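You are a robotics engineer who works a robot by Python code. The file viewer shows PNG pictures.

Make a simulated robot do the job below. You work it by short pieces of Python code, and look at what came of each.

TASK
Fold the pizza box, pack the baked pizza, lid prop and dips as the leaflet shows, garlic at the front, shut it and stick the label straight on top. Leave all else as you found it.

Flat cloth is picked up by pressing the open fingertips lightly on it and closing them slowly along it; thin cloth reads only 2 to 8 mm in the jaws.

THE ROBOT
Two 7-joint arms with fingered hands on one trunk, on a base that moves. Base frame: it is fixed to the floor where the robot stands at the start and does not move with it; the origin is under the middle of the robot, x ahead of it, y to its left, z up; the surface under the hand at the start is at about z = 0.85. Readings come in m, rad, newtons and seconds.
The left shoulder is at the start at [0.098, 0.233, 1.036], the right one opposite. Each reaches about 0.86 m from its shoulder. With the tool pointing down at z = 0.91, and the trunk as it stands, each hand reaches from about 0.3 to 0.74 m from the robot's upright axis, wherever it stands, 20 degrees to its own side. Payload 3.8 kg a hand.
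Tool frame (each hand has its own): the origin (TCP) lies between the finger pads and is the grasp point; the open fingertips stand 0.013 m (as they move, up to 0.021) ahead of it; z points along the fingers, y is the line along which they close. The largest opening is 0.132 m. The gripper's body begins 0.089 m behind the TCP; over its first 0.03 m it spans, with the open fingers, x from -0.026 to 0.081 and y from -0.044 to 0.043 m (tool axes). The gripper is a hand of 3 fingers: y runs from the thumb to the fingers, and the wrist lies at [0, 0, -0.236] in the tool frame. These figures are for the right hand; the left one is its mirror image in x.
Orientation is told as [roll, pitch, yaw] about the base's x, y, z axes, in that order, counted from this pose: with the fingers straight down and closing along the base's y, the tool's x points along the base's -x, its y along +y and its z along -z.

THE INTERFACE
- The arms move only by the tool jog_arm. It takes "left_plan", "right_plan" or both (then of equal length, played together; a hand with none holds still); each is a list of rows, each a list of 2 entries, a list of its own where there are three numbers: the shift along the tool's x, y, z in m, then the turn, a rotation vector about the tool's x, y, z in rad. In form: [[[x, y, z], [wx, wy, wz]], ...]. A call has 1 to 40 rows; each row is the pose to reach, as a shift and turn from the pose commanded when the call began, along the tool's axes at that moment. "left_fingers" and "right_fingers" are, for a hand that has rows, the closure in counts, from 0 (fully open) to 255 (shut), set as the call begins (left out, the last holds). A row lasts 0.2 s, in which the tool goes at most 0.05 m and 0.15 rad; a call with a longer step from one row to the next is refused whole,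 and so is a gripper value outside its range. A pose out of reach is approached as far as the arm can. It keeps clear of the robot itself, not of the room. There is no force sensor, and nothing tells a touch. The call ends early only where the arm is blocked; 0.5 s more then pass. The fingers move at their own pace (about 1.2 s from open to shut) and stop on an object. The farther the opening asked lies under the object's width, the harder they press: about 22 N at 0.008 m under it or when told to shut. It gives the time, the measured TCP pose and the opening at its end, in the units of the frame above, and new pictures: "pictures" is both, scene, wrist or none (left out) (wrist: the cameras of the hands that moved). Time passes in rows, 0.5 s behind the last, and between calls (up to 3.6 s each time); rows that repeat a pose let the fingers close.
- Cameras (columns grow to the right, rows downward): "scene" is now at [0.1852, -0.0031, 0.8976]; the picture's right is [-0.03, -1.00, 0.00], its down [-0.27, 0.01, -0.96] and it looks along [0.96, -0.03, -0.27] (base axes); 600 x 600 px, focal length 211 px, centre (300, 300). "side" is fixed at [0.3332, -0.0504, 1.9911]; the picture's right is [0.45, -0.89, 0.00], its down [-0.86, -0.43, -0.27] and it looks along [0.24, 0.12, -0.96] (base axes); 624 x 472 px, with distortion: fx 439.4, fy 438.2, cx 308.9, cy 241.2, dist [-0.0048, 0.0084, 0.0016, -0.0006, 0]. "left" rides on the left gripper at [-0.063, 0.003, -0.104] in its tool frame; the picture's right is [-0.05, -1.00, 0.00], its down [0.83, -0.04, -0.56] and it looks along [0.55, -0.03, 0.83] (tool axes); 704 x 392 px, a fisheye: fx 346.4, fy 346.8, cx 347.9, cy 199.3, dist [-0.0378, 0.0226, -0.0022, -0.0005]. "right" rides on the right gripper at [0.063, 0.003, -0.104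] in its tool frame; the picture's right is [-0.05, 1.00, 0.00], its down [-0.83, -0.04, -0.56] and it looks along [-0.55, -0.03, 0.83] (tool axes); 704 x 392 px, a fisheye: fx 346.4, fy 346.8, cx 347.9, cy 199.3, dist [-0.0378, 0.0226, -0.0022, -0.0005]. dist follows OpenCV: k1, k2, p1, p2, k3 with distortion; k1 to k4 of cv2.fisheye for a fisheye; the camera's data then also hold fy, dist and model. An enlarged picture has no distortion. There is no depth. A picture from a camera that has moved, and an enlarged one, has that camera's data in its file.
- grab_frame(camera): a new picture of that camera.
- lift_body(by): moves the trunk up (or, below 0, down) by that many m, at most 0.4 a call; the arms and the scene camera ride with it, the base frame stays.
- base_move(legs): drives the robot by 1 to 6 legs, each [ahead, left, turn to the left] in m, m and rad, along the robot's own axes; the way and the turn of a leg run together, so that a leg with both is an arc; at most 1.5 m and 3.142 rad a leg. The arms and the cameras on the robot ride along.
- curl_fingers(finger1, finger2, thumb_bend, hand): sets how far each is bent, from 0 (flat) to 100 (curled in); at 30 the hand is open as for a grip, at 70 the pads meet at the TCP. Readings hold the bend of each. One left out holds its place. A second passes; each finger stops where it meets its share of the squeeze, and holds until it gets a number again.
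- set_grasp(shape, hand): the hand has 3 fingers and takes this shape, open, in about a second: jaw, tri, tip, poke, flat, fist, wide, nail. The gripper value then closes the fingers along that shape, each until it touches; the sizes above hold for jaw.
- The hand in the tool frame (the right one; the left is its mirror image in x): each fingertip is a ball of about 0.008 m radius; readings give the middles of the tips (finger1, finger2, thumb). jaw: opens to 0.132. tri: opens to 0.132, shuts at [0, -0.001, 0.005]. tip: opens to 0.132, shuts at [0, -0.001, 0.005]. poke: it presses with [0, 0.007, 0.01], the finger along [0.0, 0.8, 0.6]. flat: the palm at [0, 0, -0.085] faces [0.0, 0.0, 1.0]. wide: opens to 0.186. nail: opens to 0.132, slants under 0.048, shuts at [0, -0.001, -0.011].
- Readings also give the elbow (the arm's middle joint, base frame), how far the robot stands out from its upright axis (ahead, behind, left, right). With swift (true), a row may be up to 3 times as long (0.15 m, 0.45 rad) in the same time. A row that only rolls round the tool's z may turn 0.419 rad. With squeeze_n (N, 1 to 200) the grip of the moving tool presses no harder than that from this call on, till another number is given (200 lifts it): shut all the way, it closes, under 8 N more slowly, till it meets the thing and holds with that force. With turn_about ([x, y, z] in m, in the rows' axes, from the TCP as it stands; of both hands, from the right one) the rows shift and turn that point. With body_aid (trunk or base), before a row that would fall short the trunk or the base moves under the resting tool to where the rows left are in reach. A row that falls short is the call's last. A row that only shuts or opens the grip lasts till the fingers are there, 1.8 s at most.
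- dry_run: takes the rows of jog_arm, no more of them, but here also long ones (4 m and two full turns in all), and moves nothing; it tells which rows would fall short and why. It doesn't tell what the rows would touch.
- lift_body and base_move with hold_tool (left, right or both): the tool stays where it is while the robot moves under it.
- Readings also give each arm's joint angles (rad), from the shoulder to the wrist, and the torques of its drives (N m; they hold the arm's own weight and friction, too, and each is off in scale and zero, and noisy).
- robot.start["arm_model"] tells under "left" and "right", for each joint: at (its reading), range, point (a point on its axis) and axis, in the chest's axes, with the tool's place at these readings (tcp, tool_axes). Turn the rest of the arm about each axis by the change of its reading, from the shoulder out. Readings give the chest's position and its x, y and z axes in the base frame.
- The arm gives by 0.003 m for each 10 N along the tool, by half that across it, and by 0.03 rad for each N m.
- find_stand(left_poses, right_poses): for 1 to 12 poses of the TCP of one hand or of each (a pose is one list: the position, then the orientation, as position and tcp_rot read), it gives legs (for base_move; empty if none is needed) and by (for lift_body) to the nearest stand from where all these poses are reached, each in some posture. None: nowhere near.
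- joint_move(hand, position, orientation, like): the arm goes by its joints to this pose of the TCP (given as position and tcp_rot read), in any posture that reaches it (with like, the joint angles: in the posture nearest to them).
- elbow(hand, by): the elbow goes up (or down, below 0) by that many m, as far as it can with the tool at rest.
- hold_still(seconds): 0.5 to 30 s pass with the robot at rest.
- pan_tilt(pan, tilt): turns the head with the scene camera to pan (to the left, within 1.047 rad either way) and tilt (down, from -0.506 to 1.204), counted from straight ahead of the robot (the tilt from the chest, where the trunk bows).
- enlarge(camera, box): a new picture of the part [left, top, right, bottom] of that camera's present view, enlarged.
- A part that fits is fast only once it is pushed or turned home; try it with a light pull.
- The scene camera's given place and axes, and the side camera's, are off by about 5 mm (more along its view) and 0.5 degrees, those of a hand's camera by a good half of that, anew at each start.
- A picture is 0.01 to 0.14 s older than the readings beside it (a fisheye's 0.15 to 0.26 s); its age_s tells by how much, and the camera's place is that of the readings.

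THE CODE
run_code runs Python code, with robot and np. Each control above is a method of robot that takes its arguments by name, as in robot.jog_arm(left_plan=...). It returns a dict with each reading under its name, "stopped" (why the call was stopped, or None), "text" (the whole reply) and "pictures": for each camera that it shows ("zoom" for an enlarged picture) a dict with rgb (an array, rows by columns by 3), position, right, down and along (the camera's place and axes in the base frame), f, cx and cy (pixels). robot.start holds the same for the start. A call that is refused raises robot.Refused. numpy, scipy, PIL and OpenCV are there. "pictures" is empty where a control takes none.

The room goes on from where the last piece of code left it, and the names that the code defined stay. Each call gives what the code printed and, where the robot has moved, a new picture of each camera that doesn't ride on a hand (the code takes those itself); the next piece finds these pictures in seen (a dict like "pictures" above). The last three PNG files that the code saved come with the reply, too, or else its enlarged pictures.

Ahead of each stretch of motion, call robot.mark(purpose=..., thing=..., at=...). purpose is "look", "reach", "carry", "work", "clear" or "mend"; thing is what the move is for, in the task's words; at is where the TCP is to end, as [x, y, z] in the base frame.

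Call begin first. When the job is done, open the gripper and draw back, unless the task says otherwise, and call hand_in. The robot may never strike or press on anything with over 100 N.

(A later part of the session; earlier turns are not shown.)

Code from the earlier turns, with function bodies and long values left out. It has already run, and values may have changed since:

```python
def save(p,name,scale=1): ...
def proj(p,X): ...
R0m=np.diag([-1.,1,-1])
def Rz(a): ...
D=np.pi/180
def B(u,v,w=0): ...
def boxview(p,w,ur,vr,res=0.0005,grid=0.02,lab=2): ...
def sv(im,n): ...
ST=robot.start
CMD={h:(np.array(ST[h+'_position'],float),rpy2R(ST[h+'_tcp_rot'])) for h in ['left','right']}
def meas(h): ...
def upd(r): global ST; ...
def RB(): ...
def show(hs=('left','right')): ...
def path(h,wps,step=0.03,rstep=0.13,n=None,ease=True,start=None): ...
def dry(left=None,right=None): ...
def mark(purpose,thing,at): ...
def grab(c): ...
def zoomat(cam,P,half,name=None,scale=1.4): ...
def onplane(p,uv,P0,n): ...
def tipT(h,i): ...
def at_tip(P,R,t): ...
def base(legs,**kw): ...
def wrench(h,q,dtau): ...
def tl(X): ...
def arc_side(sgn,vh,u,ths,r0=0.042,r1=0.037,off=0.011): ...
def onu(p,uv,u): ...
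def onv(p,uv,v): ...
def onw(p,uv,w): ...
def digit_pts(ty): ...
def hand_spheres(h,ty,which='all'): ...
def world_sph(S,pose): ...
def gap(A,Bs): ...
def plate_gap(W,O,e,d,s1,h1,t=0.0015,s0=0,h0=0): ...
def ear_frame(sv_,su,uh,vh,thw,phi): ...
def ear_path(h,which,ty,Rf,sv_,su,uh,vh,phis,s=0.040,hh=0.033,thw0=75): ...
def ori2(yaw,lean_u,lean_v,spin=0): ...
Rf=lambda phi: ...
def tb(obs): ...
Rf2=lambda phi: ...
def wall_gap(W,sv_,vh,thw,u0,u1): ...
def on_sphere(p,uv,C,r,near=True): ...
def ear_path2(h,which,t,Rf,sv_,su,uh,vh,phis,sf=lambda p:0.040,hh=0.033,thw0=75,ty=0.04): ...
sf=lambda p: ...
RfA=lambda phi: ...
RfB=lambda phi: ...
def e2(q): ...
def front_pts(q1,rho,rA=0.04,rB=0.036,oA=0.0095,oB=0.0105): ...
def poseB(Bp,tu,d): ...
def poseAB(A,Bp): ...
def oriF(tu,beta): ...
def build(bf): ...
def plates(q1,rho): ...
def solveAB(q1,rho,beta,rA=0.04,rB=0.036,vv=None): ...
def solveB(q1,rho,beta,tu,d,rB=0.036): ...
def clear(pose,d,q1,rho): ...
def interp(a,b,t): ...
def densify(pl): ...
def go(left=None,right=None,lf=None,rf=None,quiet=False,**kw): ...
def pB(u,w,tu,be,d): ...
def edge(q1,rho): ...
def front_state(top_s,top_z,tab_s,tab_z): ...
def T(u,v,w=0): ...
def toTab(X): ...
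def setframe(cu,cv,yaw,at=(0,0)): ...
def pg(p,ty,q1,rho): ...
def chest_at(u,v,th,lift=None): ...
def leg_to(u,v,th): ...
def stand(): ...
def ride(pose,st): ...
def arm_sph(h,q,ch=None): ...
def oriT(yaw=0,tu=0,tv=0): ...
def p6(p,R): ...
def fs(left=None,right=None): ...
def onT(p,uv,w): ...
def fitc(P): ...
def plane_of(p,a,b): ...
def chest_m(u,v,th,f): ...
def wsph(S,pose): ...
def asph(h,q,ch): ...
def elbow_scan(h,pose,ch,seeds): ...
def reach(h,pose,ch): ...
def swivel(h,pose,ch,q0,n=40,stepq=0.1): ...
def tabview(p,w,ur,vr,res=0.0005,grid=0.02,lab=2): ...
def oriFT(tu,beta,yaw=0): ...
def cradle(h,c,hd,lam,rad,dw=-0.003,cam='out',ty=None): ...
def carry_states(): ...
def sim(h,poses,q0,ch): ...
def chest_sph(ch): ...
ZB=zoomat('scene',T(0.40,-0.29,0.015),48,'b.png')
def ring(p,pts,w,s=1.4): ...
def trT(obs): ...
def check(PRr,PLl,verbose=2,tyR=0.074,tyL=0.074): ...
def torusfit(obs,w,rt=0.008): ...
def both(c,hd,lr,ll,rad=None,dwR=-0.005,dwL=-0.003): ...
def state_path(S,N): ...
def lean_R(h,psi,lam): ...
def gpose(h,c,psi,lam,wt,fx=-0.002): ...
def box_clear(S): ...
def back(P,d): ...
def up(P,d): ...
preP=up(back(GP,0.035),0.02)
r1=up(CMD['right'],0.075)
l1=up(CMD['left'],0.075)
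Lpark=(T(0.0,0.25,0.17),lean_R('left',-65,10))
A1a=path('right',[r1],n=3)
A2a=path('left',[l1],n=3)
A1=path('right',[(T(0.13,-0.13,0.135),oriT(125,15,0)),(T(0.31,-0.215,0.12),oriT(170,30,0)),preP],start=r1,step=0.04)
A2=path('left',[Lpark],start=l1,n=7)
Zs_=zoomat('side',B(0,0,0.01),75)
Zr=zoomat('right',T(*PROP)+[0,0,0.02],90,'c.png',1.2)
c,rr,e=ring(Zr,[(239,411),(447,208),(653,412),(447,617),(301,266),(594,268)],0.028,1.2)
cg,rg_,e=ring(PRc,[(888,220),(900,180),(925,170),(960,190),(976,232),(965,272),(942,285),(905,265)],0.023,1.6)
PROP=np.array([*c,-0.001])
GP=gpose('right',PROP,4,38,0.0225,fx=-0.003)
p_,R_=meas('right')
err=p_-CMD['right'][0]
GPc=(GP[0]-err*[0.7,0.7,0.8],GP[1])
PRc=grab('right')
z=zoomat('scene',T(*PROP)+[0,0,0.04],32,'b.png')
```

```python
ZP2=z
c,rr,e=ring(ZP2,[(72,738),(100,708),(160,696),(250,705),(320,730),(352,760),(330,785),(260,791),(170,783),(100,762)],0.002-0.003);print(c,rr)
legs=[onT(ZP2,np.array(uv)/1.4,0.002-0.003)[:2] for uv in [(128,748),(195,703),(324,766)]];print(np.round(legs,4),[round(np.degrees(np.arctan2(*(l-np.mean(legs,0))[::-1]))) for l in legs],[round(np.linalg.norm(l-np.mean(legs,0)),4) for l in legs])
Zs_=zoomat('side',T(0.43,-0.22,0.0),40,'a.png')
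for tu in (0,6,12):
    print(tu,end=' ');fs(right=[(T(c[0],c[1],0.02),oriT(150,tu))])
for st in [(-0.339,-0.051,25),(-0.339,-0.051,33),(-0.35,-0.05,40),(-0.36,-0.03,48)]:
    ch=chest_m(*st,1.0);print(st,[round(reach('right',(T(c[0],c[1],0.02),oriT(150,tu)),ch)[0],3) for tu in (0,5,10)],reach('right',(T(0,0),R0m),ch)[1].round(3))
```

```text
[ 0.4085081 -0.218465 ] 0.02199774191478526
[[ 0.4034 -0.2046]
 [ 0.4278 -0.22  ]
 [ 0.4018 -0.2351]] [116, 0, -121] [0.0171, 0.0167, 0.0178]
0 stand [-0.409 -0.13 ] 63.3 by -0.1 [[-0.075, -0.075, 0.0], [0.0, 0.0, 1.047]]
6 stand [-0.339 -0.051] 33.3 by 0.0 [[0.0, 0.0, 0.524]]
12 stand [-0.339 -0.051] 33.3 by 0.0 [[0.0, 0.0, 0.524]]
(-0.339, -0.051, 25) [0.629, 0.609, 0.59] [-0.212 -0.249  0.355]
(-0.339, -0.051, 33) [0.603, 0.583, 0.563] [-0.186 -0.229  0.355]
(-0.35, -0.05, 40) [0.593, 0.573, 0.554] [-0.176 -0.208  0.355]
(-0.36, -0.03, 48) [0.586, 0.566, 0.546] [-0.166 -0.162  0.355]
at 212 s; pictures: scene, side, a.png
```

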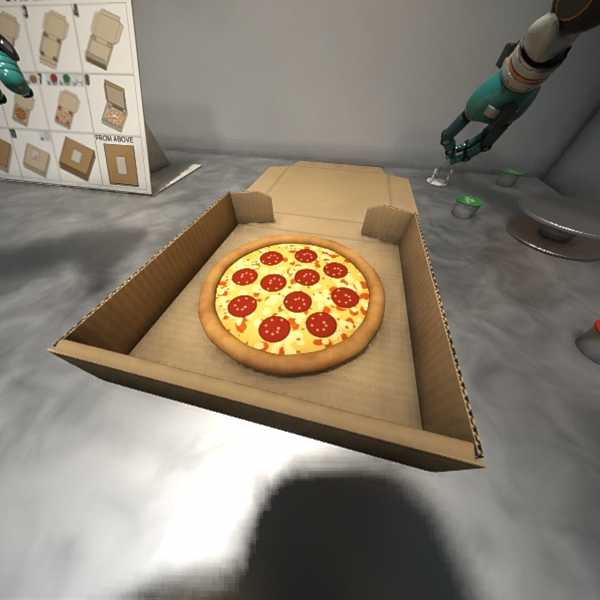

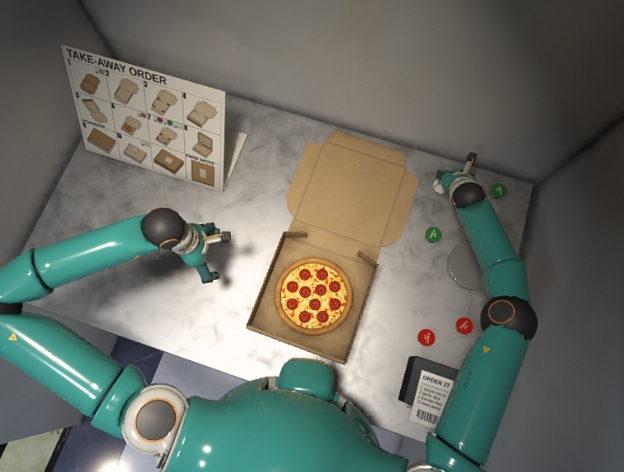

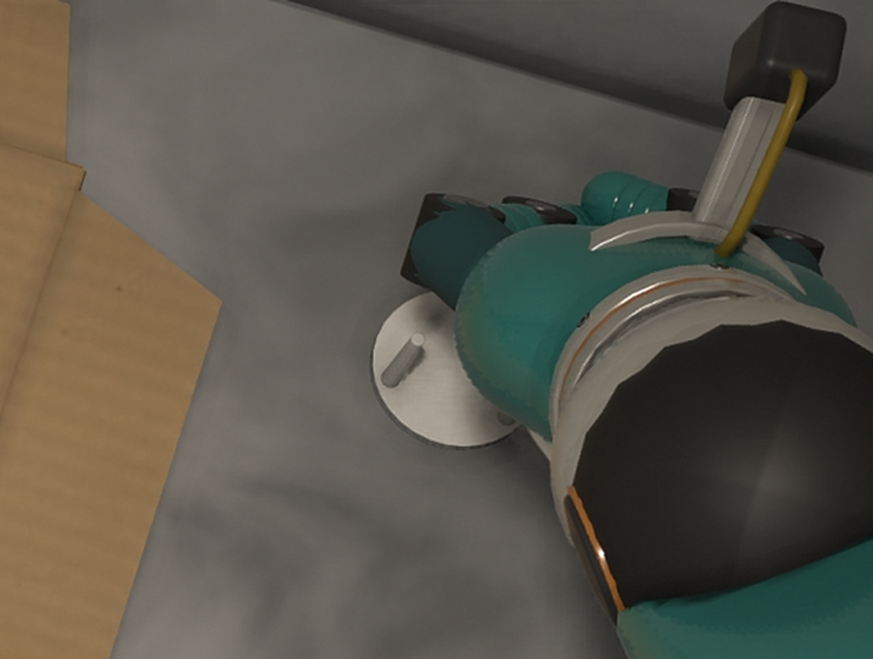

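```python
mark('mend','lid prop',up(CMD['right'],0.035)[0])
go(right=path('right',[(CMD['right'][0]+RB()@np.array([0.0,0.01,0.035]),CMD['right'][1])],n=2),rf=150,squeeze_n=7,quiet=True)
r=base([[0,0,0.524]],hold_tool='right');show()
PU=np.array([0.415,-0.222])
H1=(T(PU[0],PU[1],0.062),oriT(90,3,0))
A1=path('right',[H1]);check(A1,None,3,tyR=0.035,tyL=0.04);d=dry(right=A1+[(H1[0]-[0,0,0.045],H1[1])])
```

```text
stopped: None
stand [-0.337 -0.047] 33.5 out [0.581, 0.28, 0.606, 0.632]
left B [-214.9  360.9  170.5] err [0. 0. 0.] roterr [0. 0. 0.] w 0.0674 elb [-542.  440.  435.] q [ 1.64  1.69 -1.37  2.24 -1.27  1.28 -1.88]
    tips(B) [[-180.9, 388.0, 166.5], [-200.3, 402.0, 163.9], [-237.9, 324.7, 167.3]] tq [9.76, 2.85, 4.19, 1.34, -0.28, -0.12, -0.21]
right B [ 430.9 -231.3   87.6] err [0. 0. 0.] roterr [0. 0. 0.] w 0.0535 elb [  88. -392.  443.] q [ 1.97  1.53 -2.39  1.58 -1.96  0.52 -0.27]
    tips(B) [[446.2, -264.9, 90.2], [428.9, -266.6, 75.2], [430.3, -195.1, 84.2]] tq [10.64, 0.21, 5.19, -2.43, -0.3, -0.2, -0.03]
0 R e0.000 d0.488 [ 0.091 -0.371  0.444] [ 2.   1.5 -2.4  1.6 -1.9  0.6 -0.2] | L e0.000 d0.326 [-0.52  0.47  0.43] [ 1.6  1.7 -1.4  2.2 -1.3  1.3 -1.9] gap 0.578 body 0.173 minv -0.423
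3 R e0.000 d0.500 [ 0.099 -0.354  0.443] [ 2.   1.5 -2.3  1.5 -1.7  0.7 -0.1] | L e0.000 d0.326 [-0.52  0.47  0.43] [ 1.6  1.7 -1.4  2.2 -1.3  1.3 -1.9] gap 0.572 body 0.173 minv -0.407
6 R e0.000 d0.523 [ 0.109 -0.335  0.438] [ 1.9  1.4 -2.3  1.4 -1.5  0.8  0. ] | L e0.000 d0.326 [-0.52  0.47  0.43] [ 1.6  1.7 -1.4  2.2 -1.3  1.3 -1.9] gap 0.565 body 0.173 minv -0.387
9 R e0.000 d0.551 [ 0.118 -0.318  0.426] [ 1.8  1.3 -2.2  1.2 -1.2  0.9  0.1] | L e0.000 d0.326 [-0.52  0.47  0.43] [ 1.6  1.7 -1.4  2.2 -1.3  1.3 -1.9] gap 0.559 body 0.173 minv -0.370
12 R e0.000 d0.575 [ 0.125 -0.305  0.411] [ 1.8  1.3 -2.2  1.  -1.   1.   0.3] | L e0.000 d0.326 [-0.52  0.47  0.43] [ 1.6  1.7 -1.4  2.2 -1.3  1.3 -1.9] gap 0.554 body 0.173 minv -0.358
15 R e0.000 d0.592 [ 0.13  -0.298  0.395] [ 1.7  1.2 -2.2  0.9 -0.9  1.1  0.4] | L e0.000 d0.326 [-0.52  0.47  0.43] [ 1.6  1.7 -1.4  2.2 -1.3  1.3 -1.9] gap 0.551 body 0.173 minv -0.350
dry: every row is in reach
at 218 s; pictures: scene, side
```

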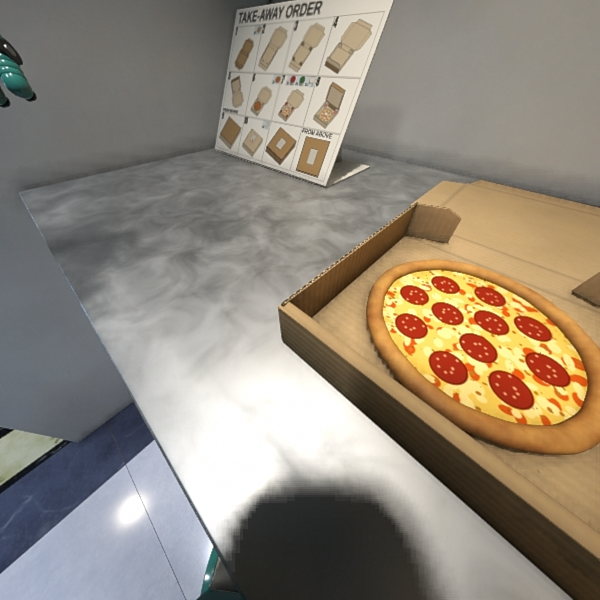

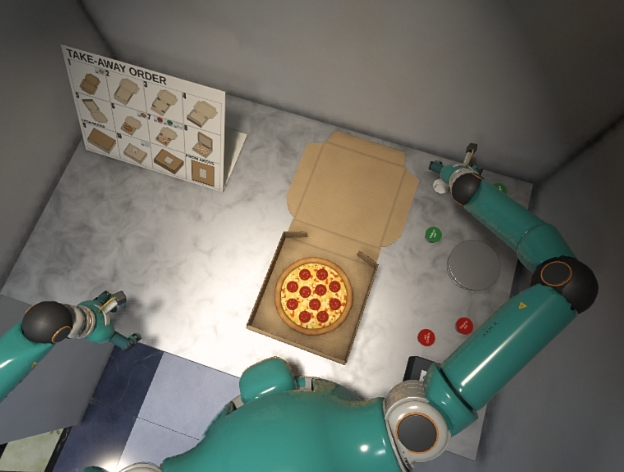

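```python
H1=(T(PU[0],PU[1],0.06),oriT(205,2,0))
mark('mend','lid prop',H1[0])
go(right=path('right',[H1]))
r=upd(robot.pan_tilt(pan=-0.65,tilt=0.45))
PRc=grab('right');save(PRc,'a.png',1.6)
Zr=zoomat('right',T(*PU,0.012),75,'b.png',1.2)
ZP2=zoomat('scene',T(*PU,0.03),30,'c.png')
```

```text
right B [ 408.9 -228.2   60.4] err [-0.8 -1.   0.4] roterr [ 0.  -0.1  0.1] w 0.0535 elb [ 125. -310.  381.] q [ 1.62  1.24 -1.98  0.84 -0.97  1.19 -1.64]
    tips(B) [[434.5, -254.6, 55.9], [414.1, -264.8, 54.0], [393.2, -195.8, 55.5]] tq [13.91, 5.85, 3.59, -2.73, -0.15, -0.14, 0.05]
at 221 s; pictures: scene, side, a.png, b.png, c.png
```

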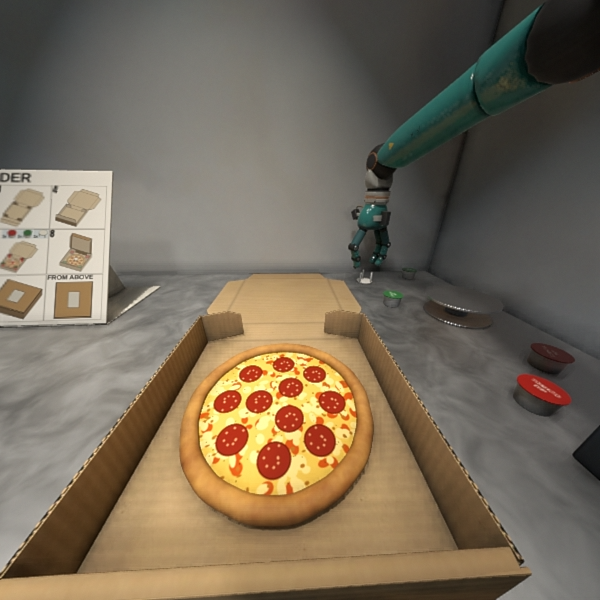

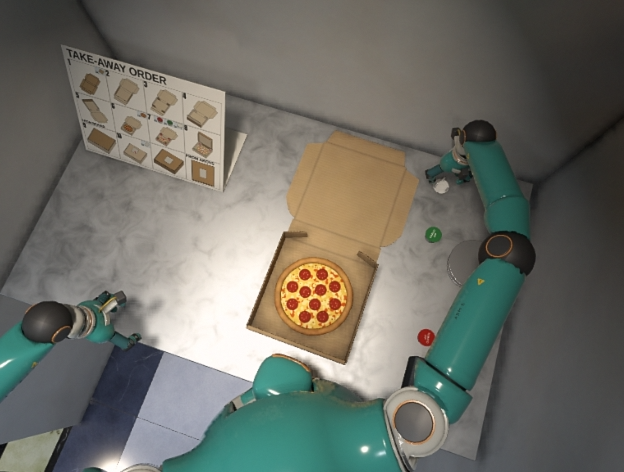

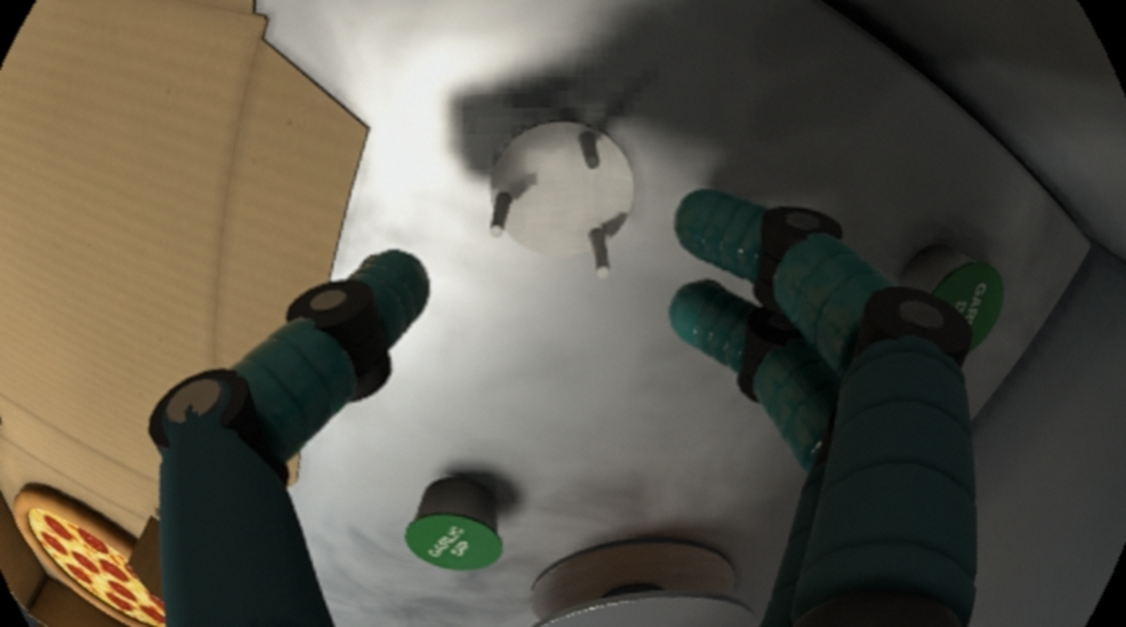

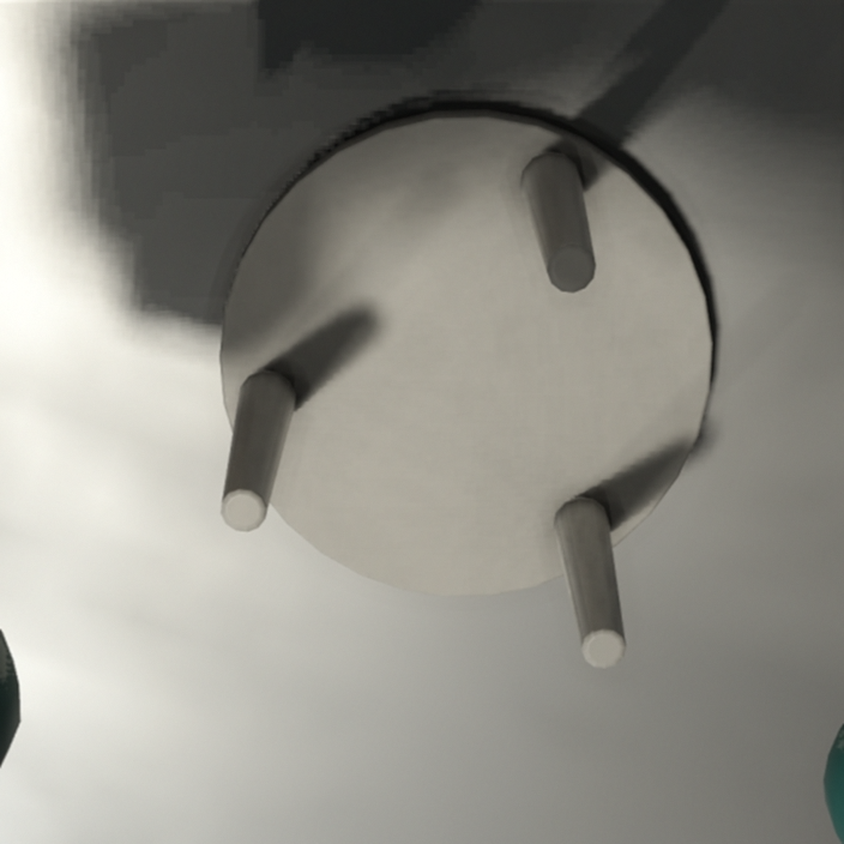

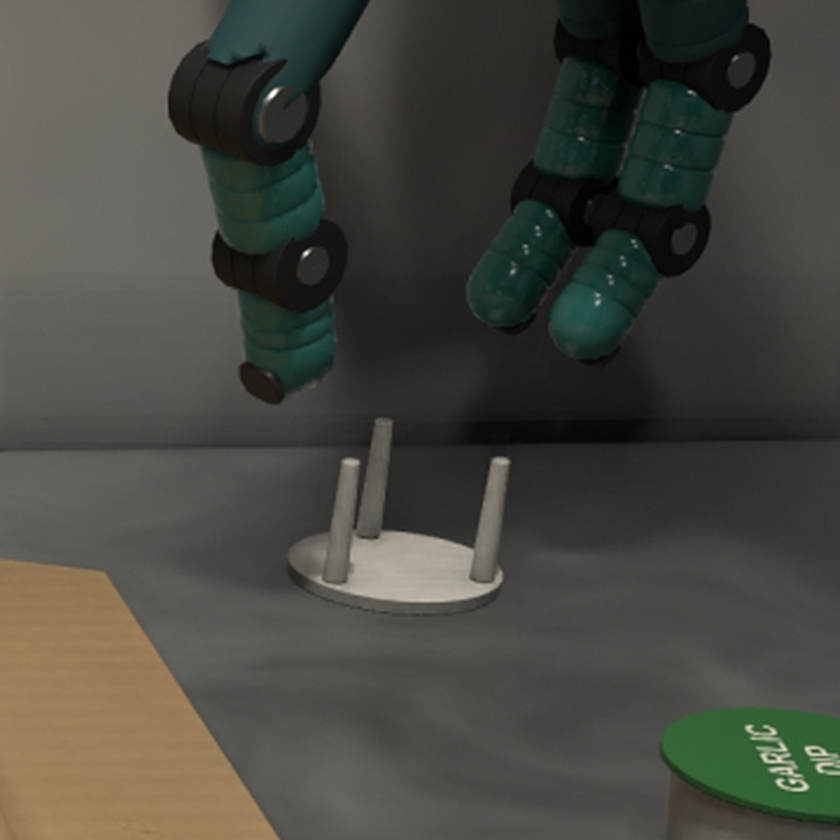

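```python
p_,R_=meas('right');print([ (proj(PRc,p_+R_@np.array(t))[0]*1.6).round(1) for t in ST['right_fingertips']])
bs=np.array([onT(Zr,np.array(uv)/1.2,0.002)[:2] for uv in [(553,178),(268,393),(583,519)]]);ts=np.array([onT(Zr,np.array(uv)/1.2,0.027)[:2] for uv in [(571,268),(244,510),(604,648)]])
for P in (bs,ts):
    m=P.mean(0);print(m.round(4),[round(np.degrees(np.arctan2(*(l-m)[::-1])),1) for l in P],[round(np.linalg.norm(l-m),4) for l in P])
print(ring(Zr,[(220,355),(270,213),(470,116),(660,205),(713,350),(660,495),(470,596),(300,532)],0.002,1.2))
print([trT([(Zr,a,1.2),(ZP2,b,1.4)]) for a,b in [((571,268),(384,421)),((244,510),(351,461)),((604,648),(500,460))]])
print('garlic near',ring(PRc,[(406,535),(425,516),(460,514),(495,530),(502,550),(485,567),(450,569),(418,556)],0.023,1.6))
```

```text
[array([710.1, 236.5]), array([701.2, 319.1]), array([402.7, 295. ])]
[ 0.419  -0.2243] [-1.0, 118.9, -120.9] [0.0185, 0.0186, 0.0186]
[ 0.418  -0.2246] [-0.8, 119.1, -120.9] [0.0187, 0.0187, 0.0188]
(array([ 0.41873   , -0.22429209]), 0.022526019906740462, array([ 0.00004119, -0.00002651, -0.00005649,  0.00006368,  0.0001456 , -0.00028219,  0.00018809, -0.00007674]))
[(array([ 0.4371, -0.2231,  0.0255]), 0.0021), (array([ 0.4092, -0.2065,  0.026 ]), 0.0019), (array([ 0.4092, -0.2382,  0.0262]), 0.0027)]
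garlic near (array([ 0.25921391, -0.23698671]), 0.022754225246467037, array([-0.00057101, -0.00015196,  0.00069359,  0.00012797, -0.00087143,  0.0001874 ,  0.00045509,  0.00008956]))
at 221 s; pictures: none, as the robot has not moved
```

```python
PU=np.array([0.4187,-0.2243]);e=np.array([np.cos(119*D),np.sin(119*D)])
p_,R_=meas('right');err=p_-CMD['right'][0]
G=(T(*(PU+0.005*e),0.021)-err,oriT(209,0,0))
mark('mend','lid prop',G[0])
go(right=path('right',[up(G,0.02),G],n=3))
go(right=[G],rf=225,squeeze_n=4);print(ST['right_fingertips'])
go(right=[G],quiet=True) if False else None
PRc=grab('right');save(PRc,'a.png',1.6)
ZP2=zoomat('scene',T(*PU,0.03),30,'c.png')
```

```text
right B [ 412.6 -223.    19.6] err [ 0.1  0.6 -0.3] roterr [ 0.2 -0.   0.1] w 0.0535 elb [ 136. -289.  343.] q [ 1.49  1.12 -1.93  0.65 -0.92  1.22 -1.79]
    tips(B) [[439.8, -247.5, 14.1], [420.1, -259.2, 13.0], [394.4, -191.8, 15.3]] tq [14.95, 7.51, 3.07, -2.96, -0.08, -0.12, 0.07]
right B [ 412.6 -223.2   20.1] err [0.1 0.4 0.2] roterr [ 0.3 -0.1  0.1] w 0.0183 elb [ 134. -289.  344.] q [ 1.49  1.12 -1.93  0.65 -0.92  1.21 -1.79]
    tips(B) [[432.5, -233.0, 15.4], [411.2, -244.0, 15.4], [402.9, -207.5, 16.0]] tq [14.44, 7.09, 3.19, -3.16, -0.01, -0.04, 0.01]
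[[0.0122, 0.0185, 0.0047], [-0.0118, 0.0172, 0.0046], [-0.0004, -0.0185, 0.0042]]
at 223 s; pictures: scene, side, a.png, c.png
```

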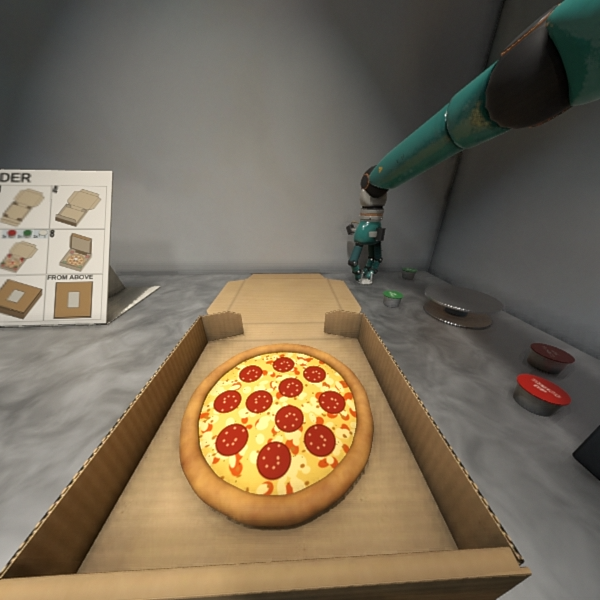

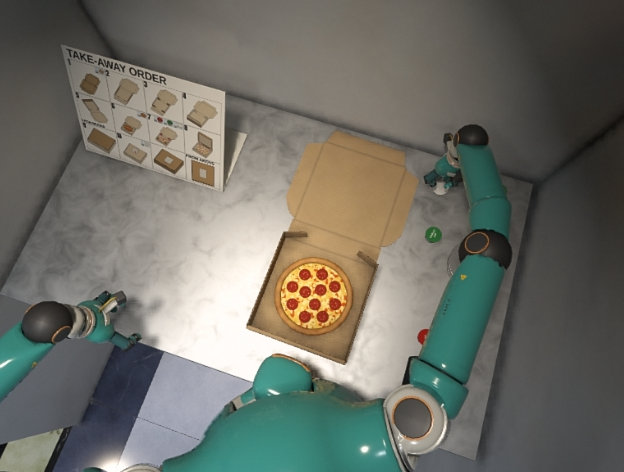

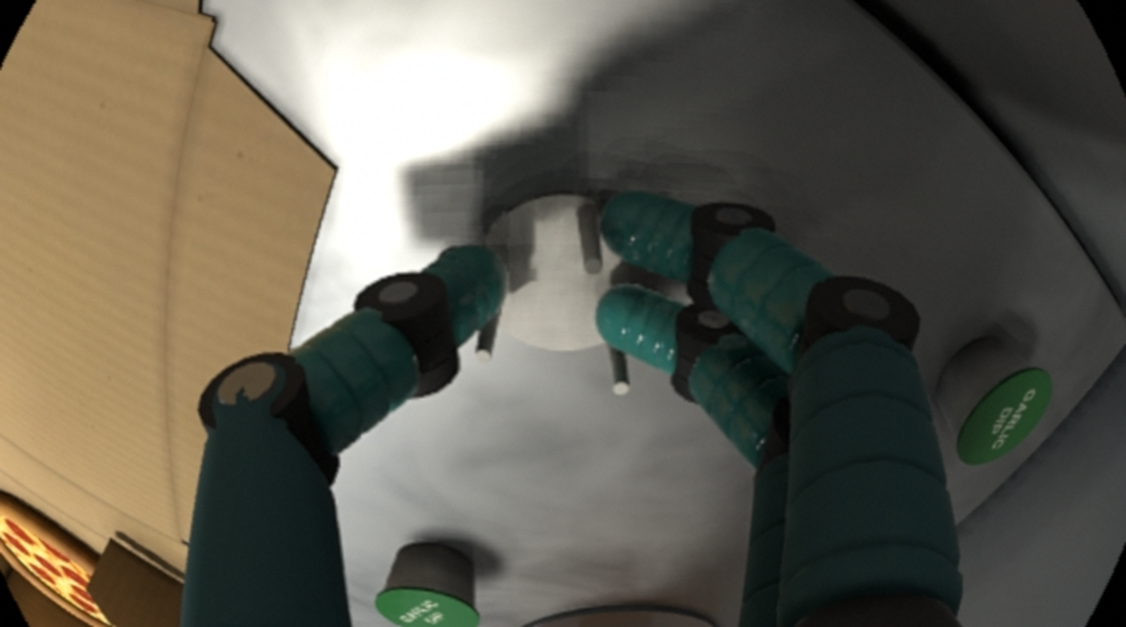

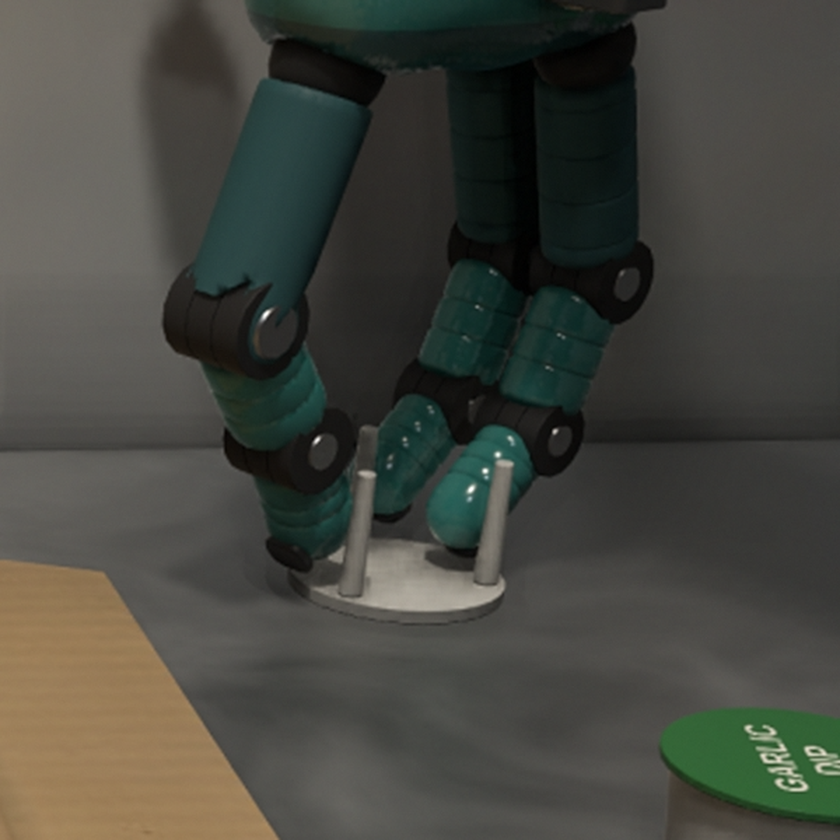

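```python
Zr=zoomat('right',T(*PU,0.014),105,'a.png',1.3)
Zs_=zoomat('side',T(0.42,-0.225,0.01),40,'b.png')
p_,R_=meas('right')
def toTool(X,h='right'):
    p_,R_=meas(h);return R_.T@(X-p_)
for uv in [(594,268),(484,355),(621,388)]: print((toTool(T(*onT(PRc,np.array(uv)/1.6,0.027)))*1000).round(1))
for t in ST['right_fingertips']: print((proj(Zr,p_+R_@np.array(t))[0]*1.3).round(0))
```

```text
[ 9.3  9.4 -6.9]
[-11.4 -15.5  -6.9]
[-22.7  15.2  -7. ]
[599. 316.]
[579. 556.]
[177. 470.]
at 223 s; pictures: a.png, b.png
```

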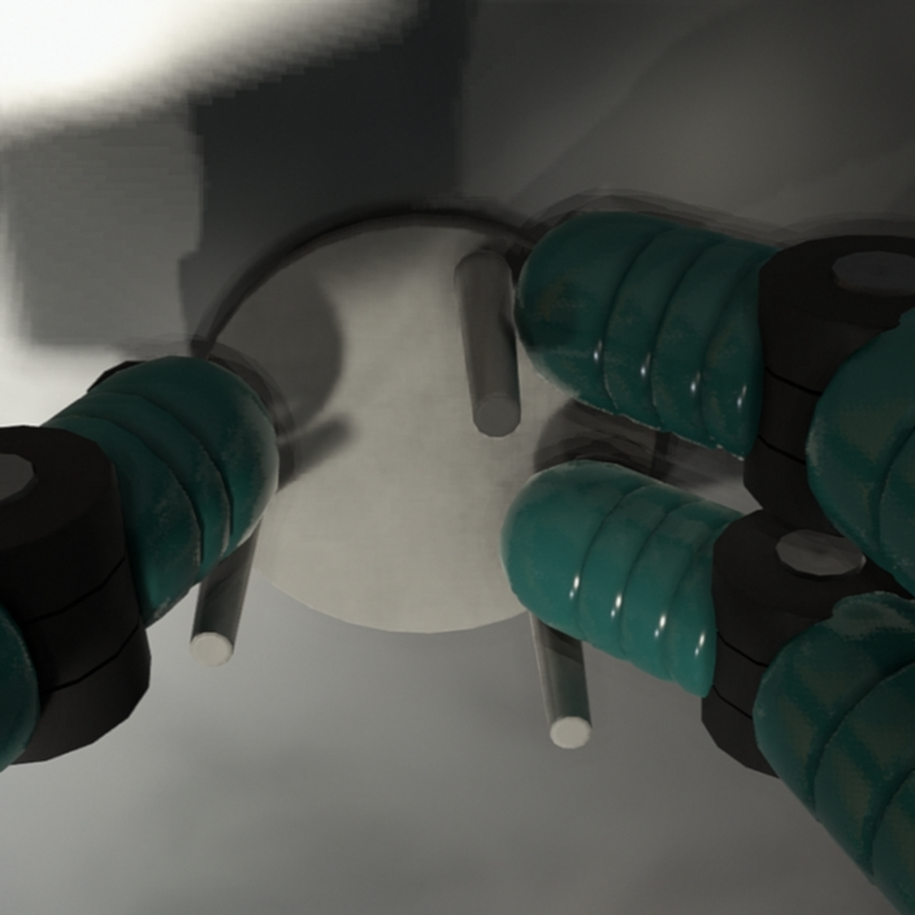

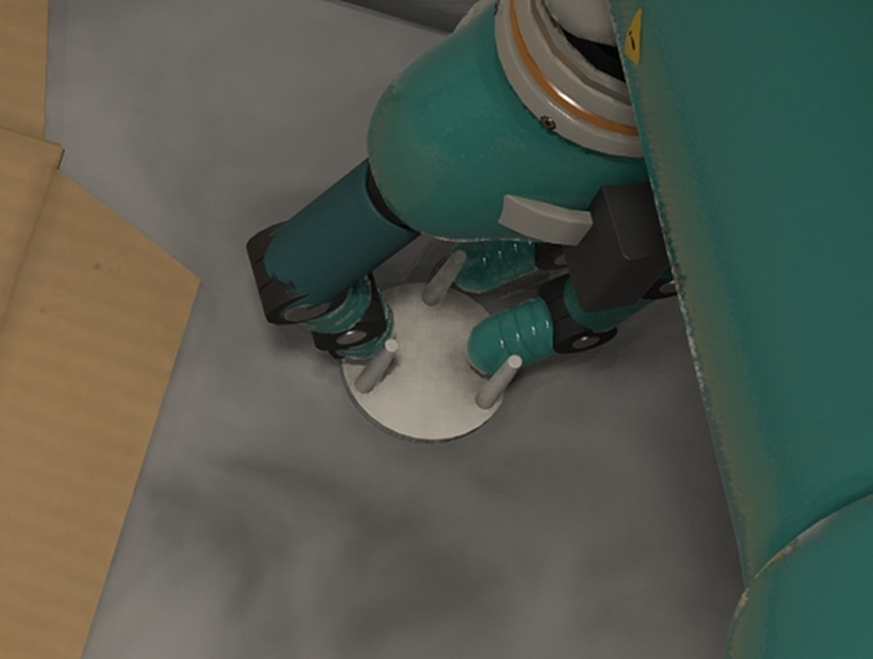

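```python
pc,Rc=CMD['right']
G=(pc+Rc@np.array([-0.0106,-0.0027,0]),Rc@Rz(-9.9*D))
mark('mend','lid prop',G[0])
go(right=[CMD['right']]+path('right',[G],n=2),rf=168)
Zr=zoomat('right',T(*PU,0.014),105,'a.png',1.3)
p_,R_=meas('right')
im=Zr['rgb'].copy()
for t in ST['right_fingertips']: print((proj(Zr,p_+R_@np.array(t))[0]*1.3).round(0),t)
for a in (-90,30,150):
    X=p_+R_@np.array([0.0187*np.cos(a*D)+0.0014,0.0187*np.sin(a*D)+0.0056,0]);X[2]=0.877;print('expected leg tip',(proj(Zr,X)[0]*1.3).round(0))
```

```text
right B [ 401.8 -226.7   20.7] err [-0.2  0.   0.8] roterr [ 0.1 -0.1  0.1] w 0.045 elb [ 129. -310.  355.] q [ 1.51  1.19 -1.93  0.79 -0.96  1.17 -1.9 ]
    tips(B) [[430.9, -241.3, 15.9], [412.8, -257.6, 16.2], [381.5, -202.6, 16.2]] tq [14.19, 6.86, 3.58, -2.62, -0.09, -0.09, -0.02]
[687. 415.] [0.0127, 0.03, 0.0048]
[674. 658.] [-0.0116, 0.0307, 0.0045]
[-10. 579.] [0.0001, -0.0315, 0.0045]
expected leg tip [180. 621.]
expected leg tip [523. 423.]
expected leg tip [516. 762.]
at 225 s; pictures: scene, side, a.png
```

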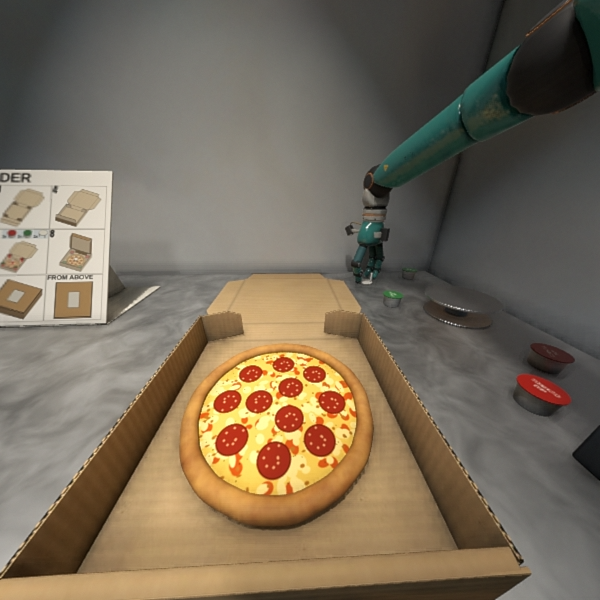

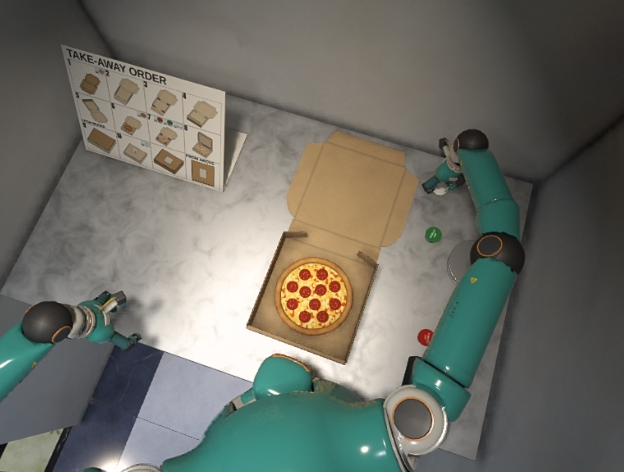

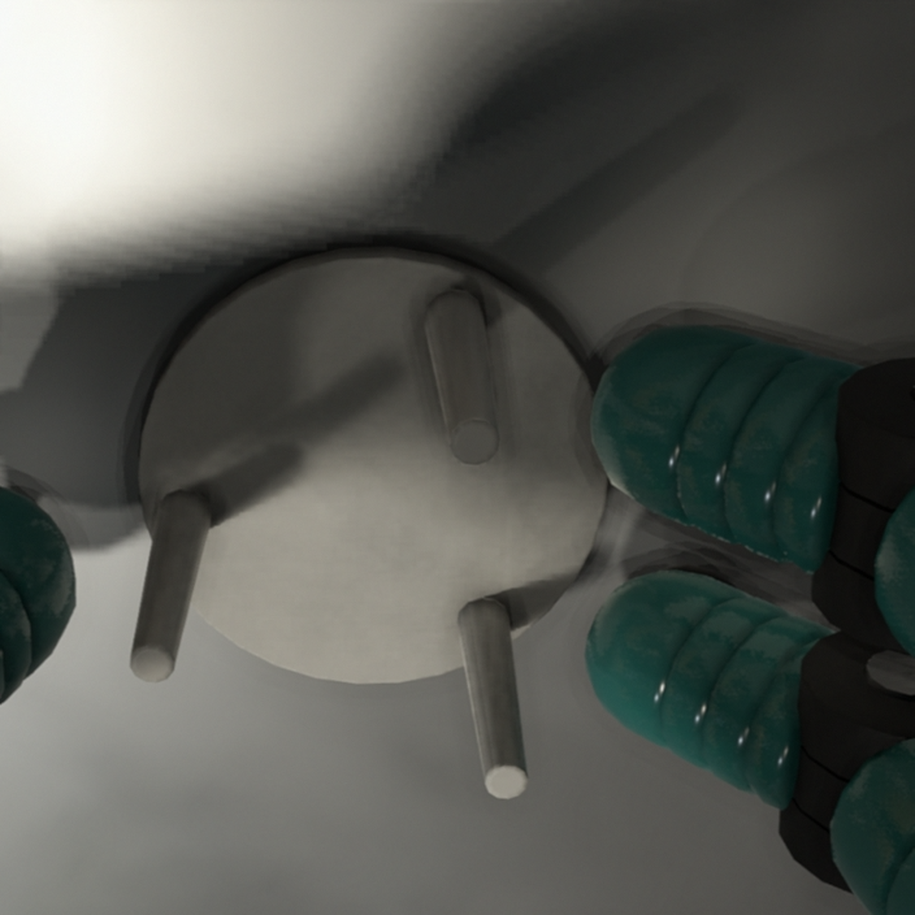

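```python
p_,R_=meas('right')
for w,pts in ((0.027,[(153,664),(475,441),(506,781)]),(0.002,[(183,510),(456,313),(485,617)])):
    Lg=np.array([toTool(T(*onT(Zr,np.array(uv)/1.3,w))) for uv in pts]);m=Lg.mean(0)
    print((Lg*1000).round(1).tolist(),(m*1000).round(1),[round(np.degrees(np.arctan2(*(l-m)[1::-1])),1) for l in Lg],[round(np.linalg.norm(l-m)*1000,1) for l in Lg])
for uv,t in zip([(680,413),(670,655),(-20,580)],ST['right_fingertips']):
    X=onplane(Zr,np.array(uv)/1.3,p_+R_@np.array([0,0,0.0047]),R_[:,2]);print((toTool(X)*1000).round(1),t)
```

```text
[[-2.7, -15.9, -6.3], [16.3, 11.3, -6.3], [-16.8, 14.1, -6.4]] [-1.1  3.2 -6.3] [-95.0, 25.1, 145.3] [19.1, 19.2, 19.2]
[[-1.1, -15.6, 18.7], [17.6, 11.5, 18.8], [-15.0, 14.3, 18.7]] [ 0.5  3.4 18.7] [-94.8, 25.4, 145.0] [19.0, 18.9, 18.9]
[13.  29.4  4.7] [0.0127, 0.03, 0.0048]
[-11.4  30.4   4.7] [-0.0116, 0.0307, 0.0045]
[ -0.1 -32.5   4.7] [0.0001, -0.0315, 0.0045]
at 225 s; pictures: none, as the robot has not moved
```

```python
pc,Rc=CMD['right']
G=(pc+Rc@np.array([-0.0009,-0.0023,0]),Rc@Rz(-5*D))
go(right=[G],quiet=True)
go(right=[G],rf=194,squeeze_n=4);print(ST['right_fingertips'])
Zr=zoomat('right',meas('right')[0]+meas('right')[1]@np.array([0,0,0.006]),105,'a.png',1.3)
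```

```text
right B [ 398.6 -225.6   20.1] err [-1.3 -0.1  0.2] roterr [ 0.1 -0.   0.2] w 0.0314 elb [ 131. -310.  358.] q [ 1.51  1.2  -1.92  0.81 -0.98  1.17 -1.98]
    tips(B) [[424.6, -234.5, 14.8], [408.0, -250.7, 15.2], [380.0, -207.9, 16.2]] tq [13.85, 6.63, 3.77, -2.86, -0.02, -0.06, 0.02]
[[0.0119, 0.0248, 0.0053], [-0.0113, 0.0244, 0.0049], [-0.0005, -0.0256, 0.0039]]
at 227 s; pictures: scene, side, a.png
```

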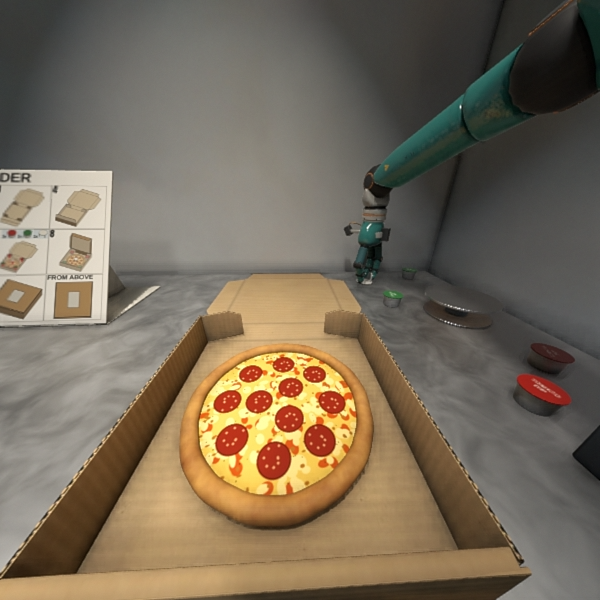

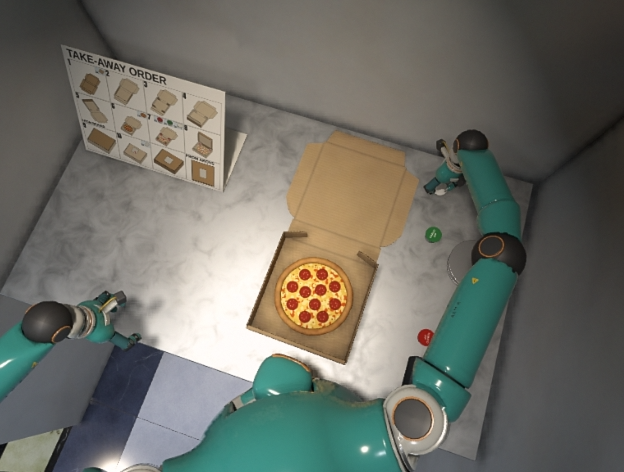

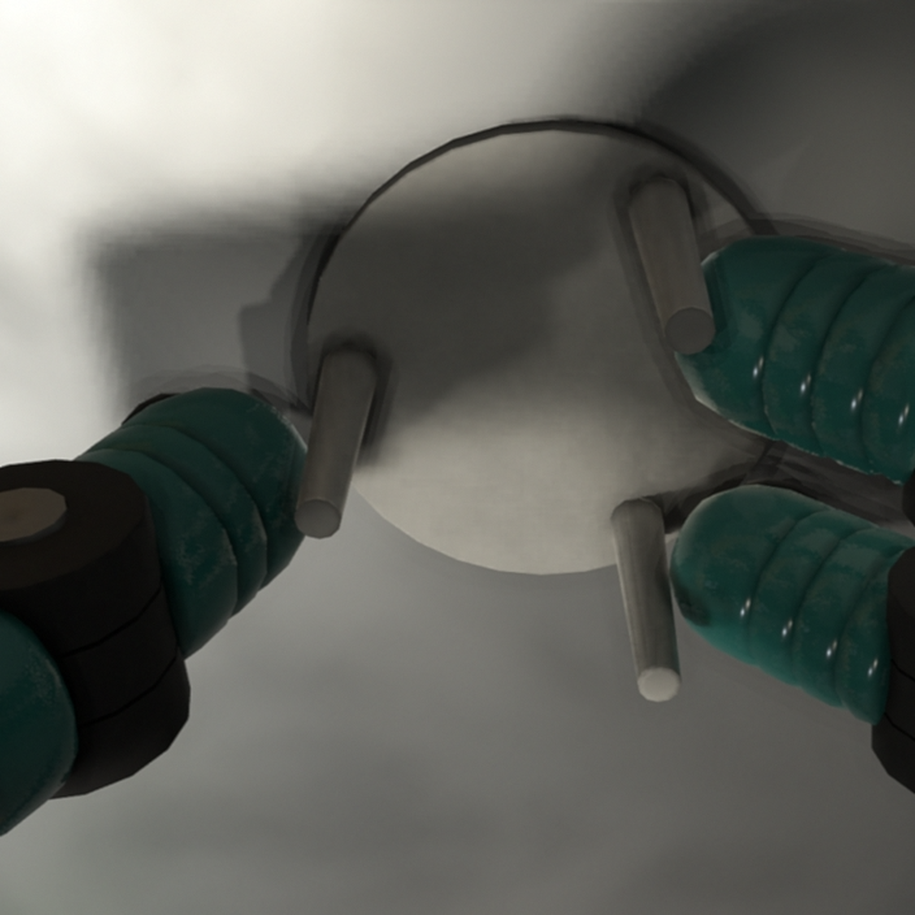

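```python
G=(G[0]+G[1]@np.array([0.001,0,0]),G[1])
go(right=[G],rf=207,squeeze_n=5);print(ST['right_fingertips'])
Zr0=zoomat('right',meas('right')[0]+meas('right')[1]@np.array([0,0,0.006]),105,'a.png',1.0)
if ST['right_gripper_width']>0.0265:
    go(right=path('right',[up(G,0.025)],n=3));print(ST['right_fingertips'])
Zr=zoomat('right',meas('right')[0]+meas('right')[1]@np.array([0,0,0.006]),105,'b.png',1.3)
ZP2=zoomat('scene',T(*PU,0.03),30,'c.png')
```

```text
right B [ 400.  -224.9   21. ] err [-0.5 -0.1  1.1] roterr [ 0.1 -0.   0.2] w 0.0261 elb [ 132. -311.  359.] q [ 1.51  1.2  -1.92  0.81 -0.98  1.17 -1.98]
    tips(B) [[422.7, -231.1, 16.9], [406.3, -247.7, 16.2], [386.2, -211.5, 19.0]] tq [14.13, 6.44, 3.76, -2.81, -0.02, -0.03, 0.02]
[[0.0115, 0.0205, 0.0041], [-0.0118, 0.0204, 0.0048], [-0.0001, -0.0193, 0.002]]
at 228 s; pictures: scene, side, a.png, b.png, c.png
```

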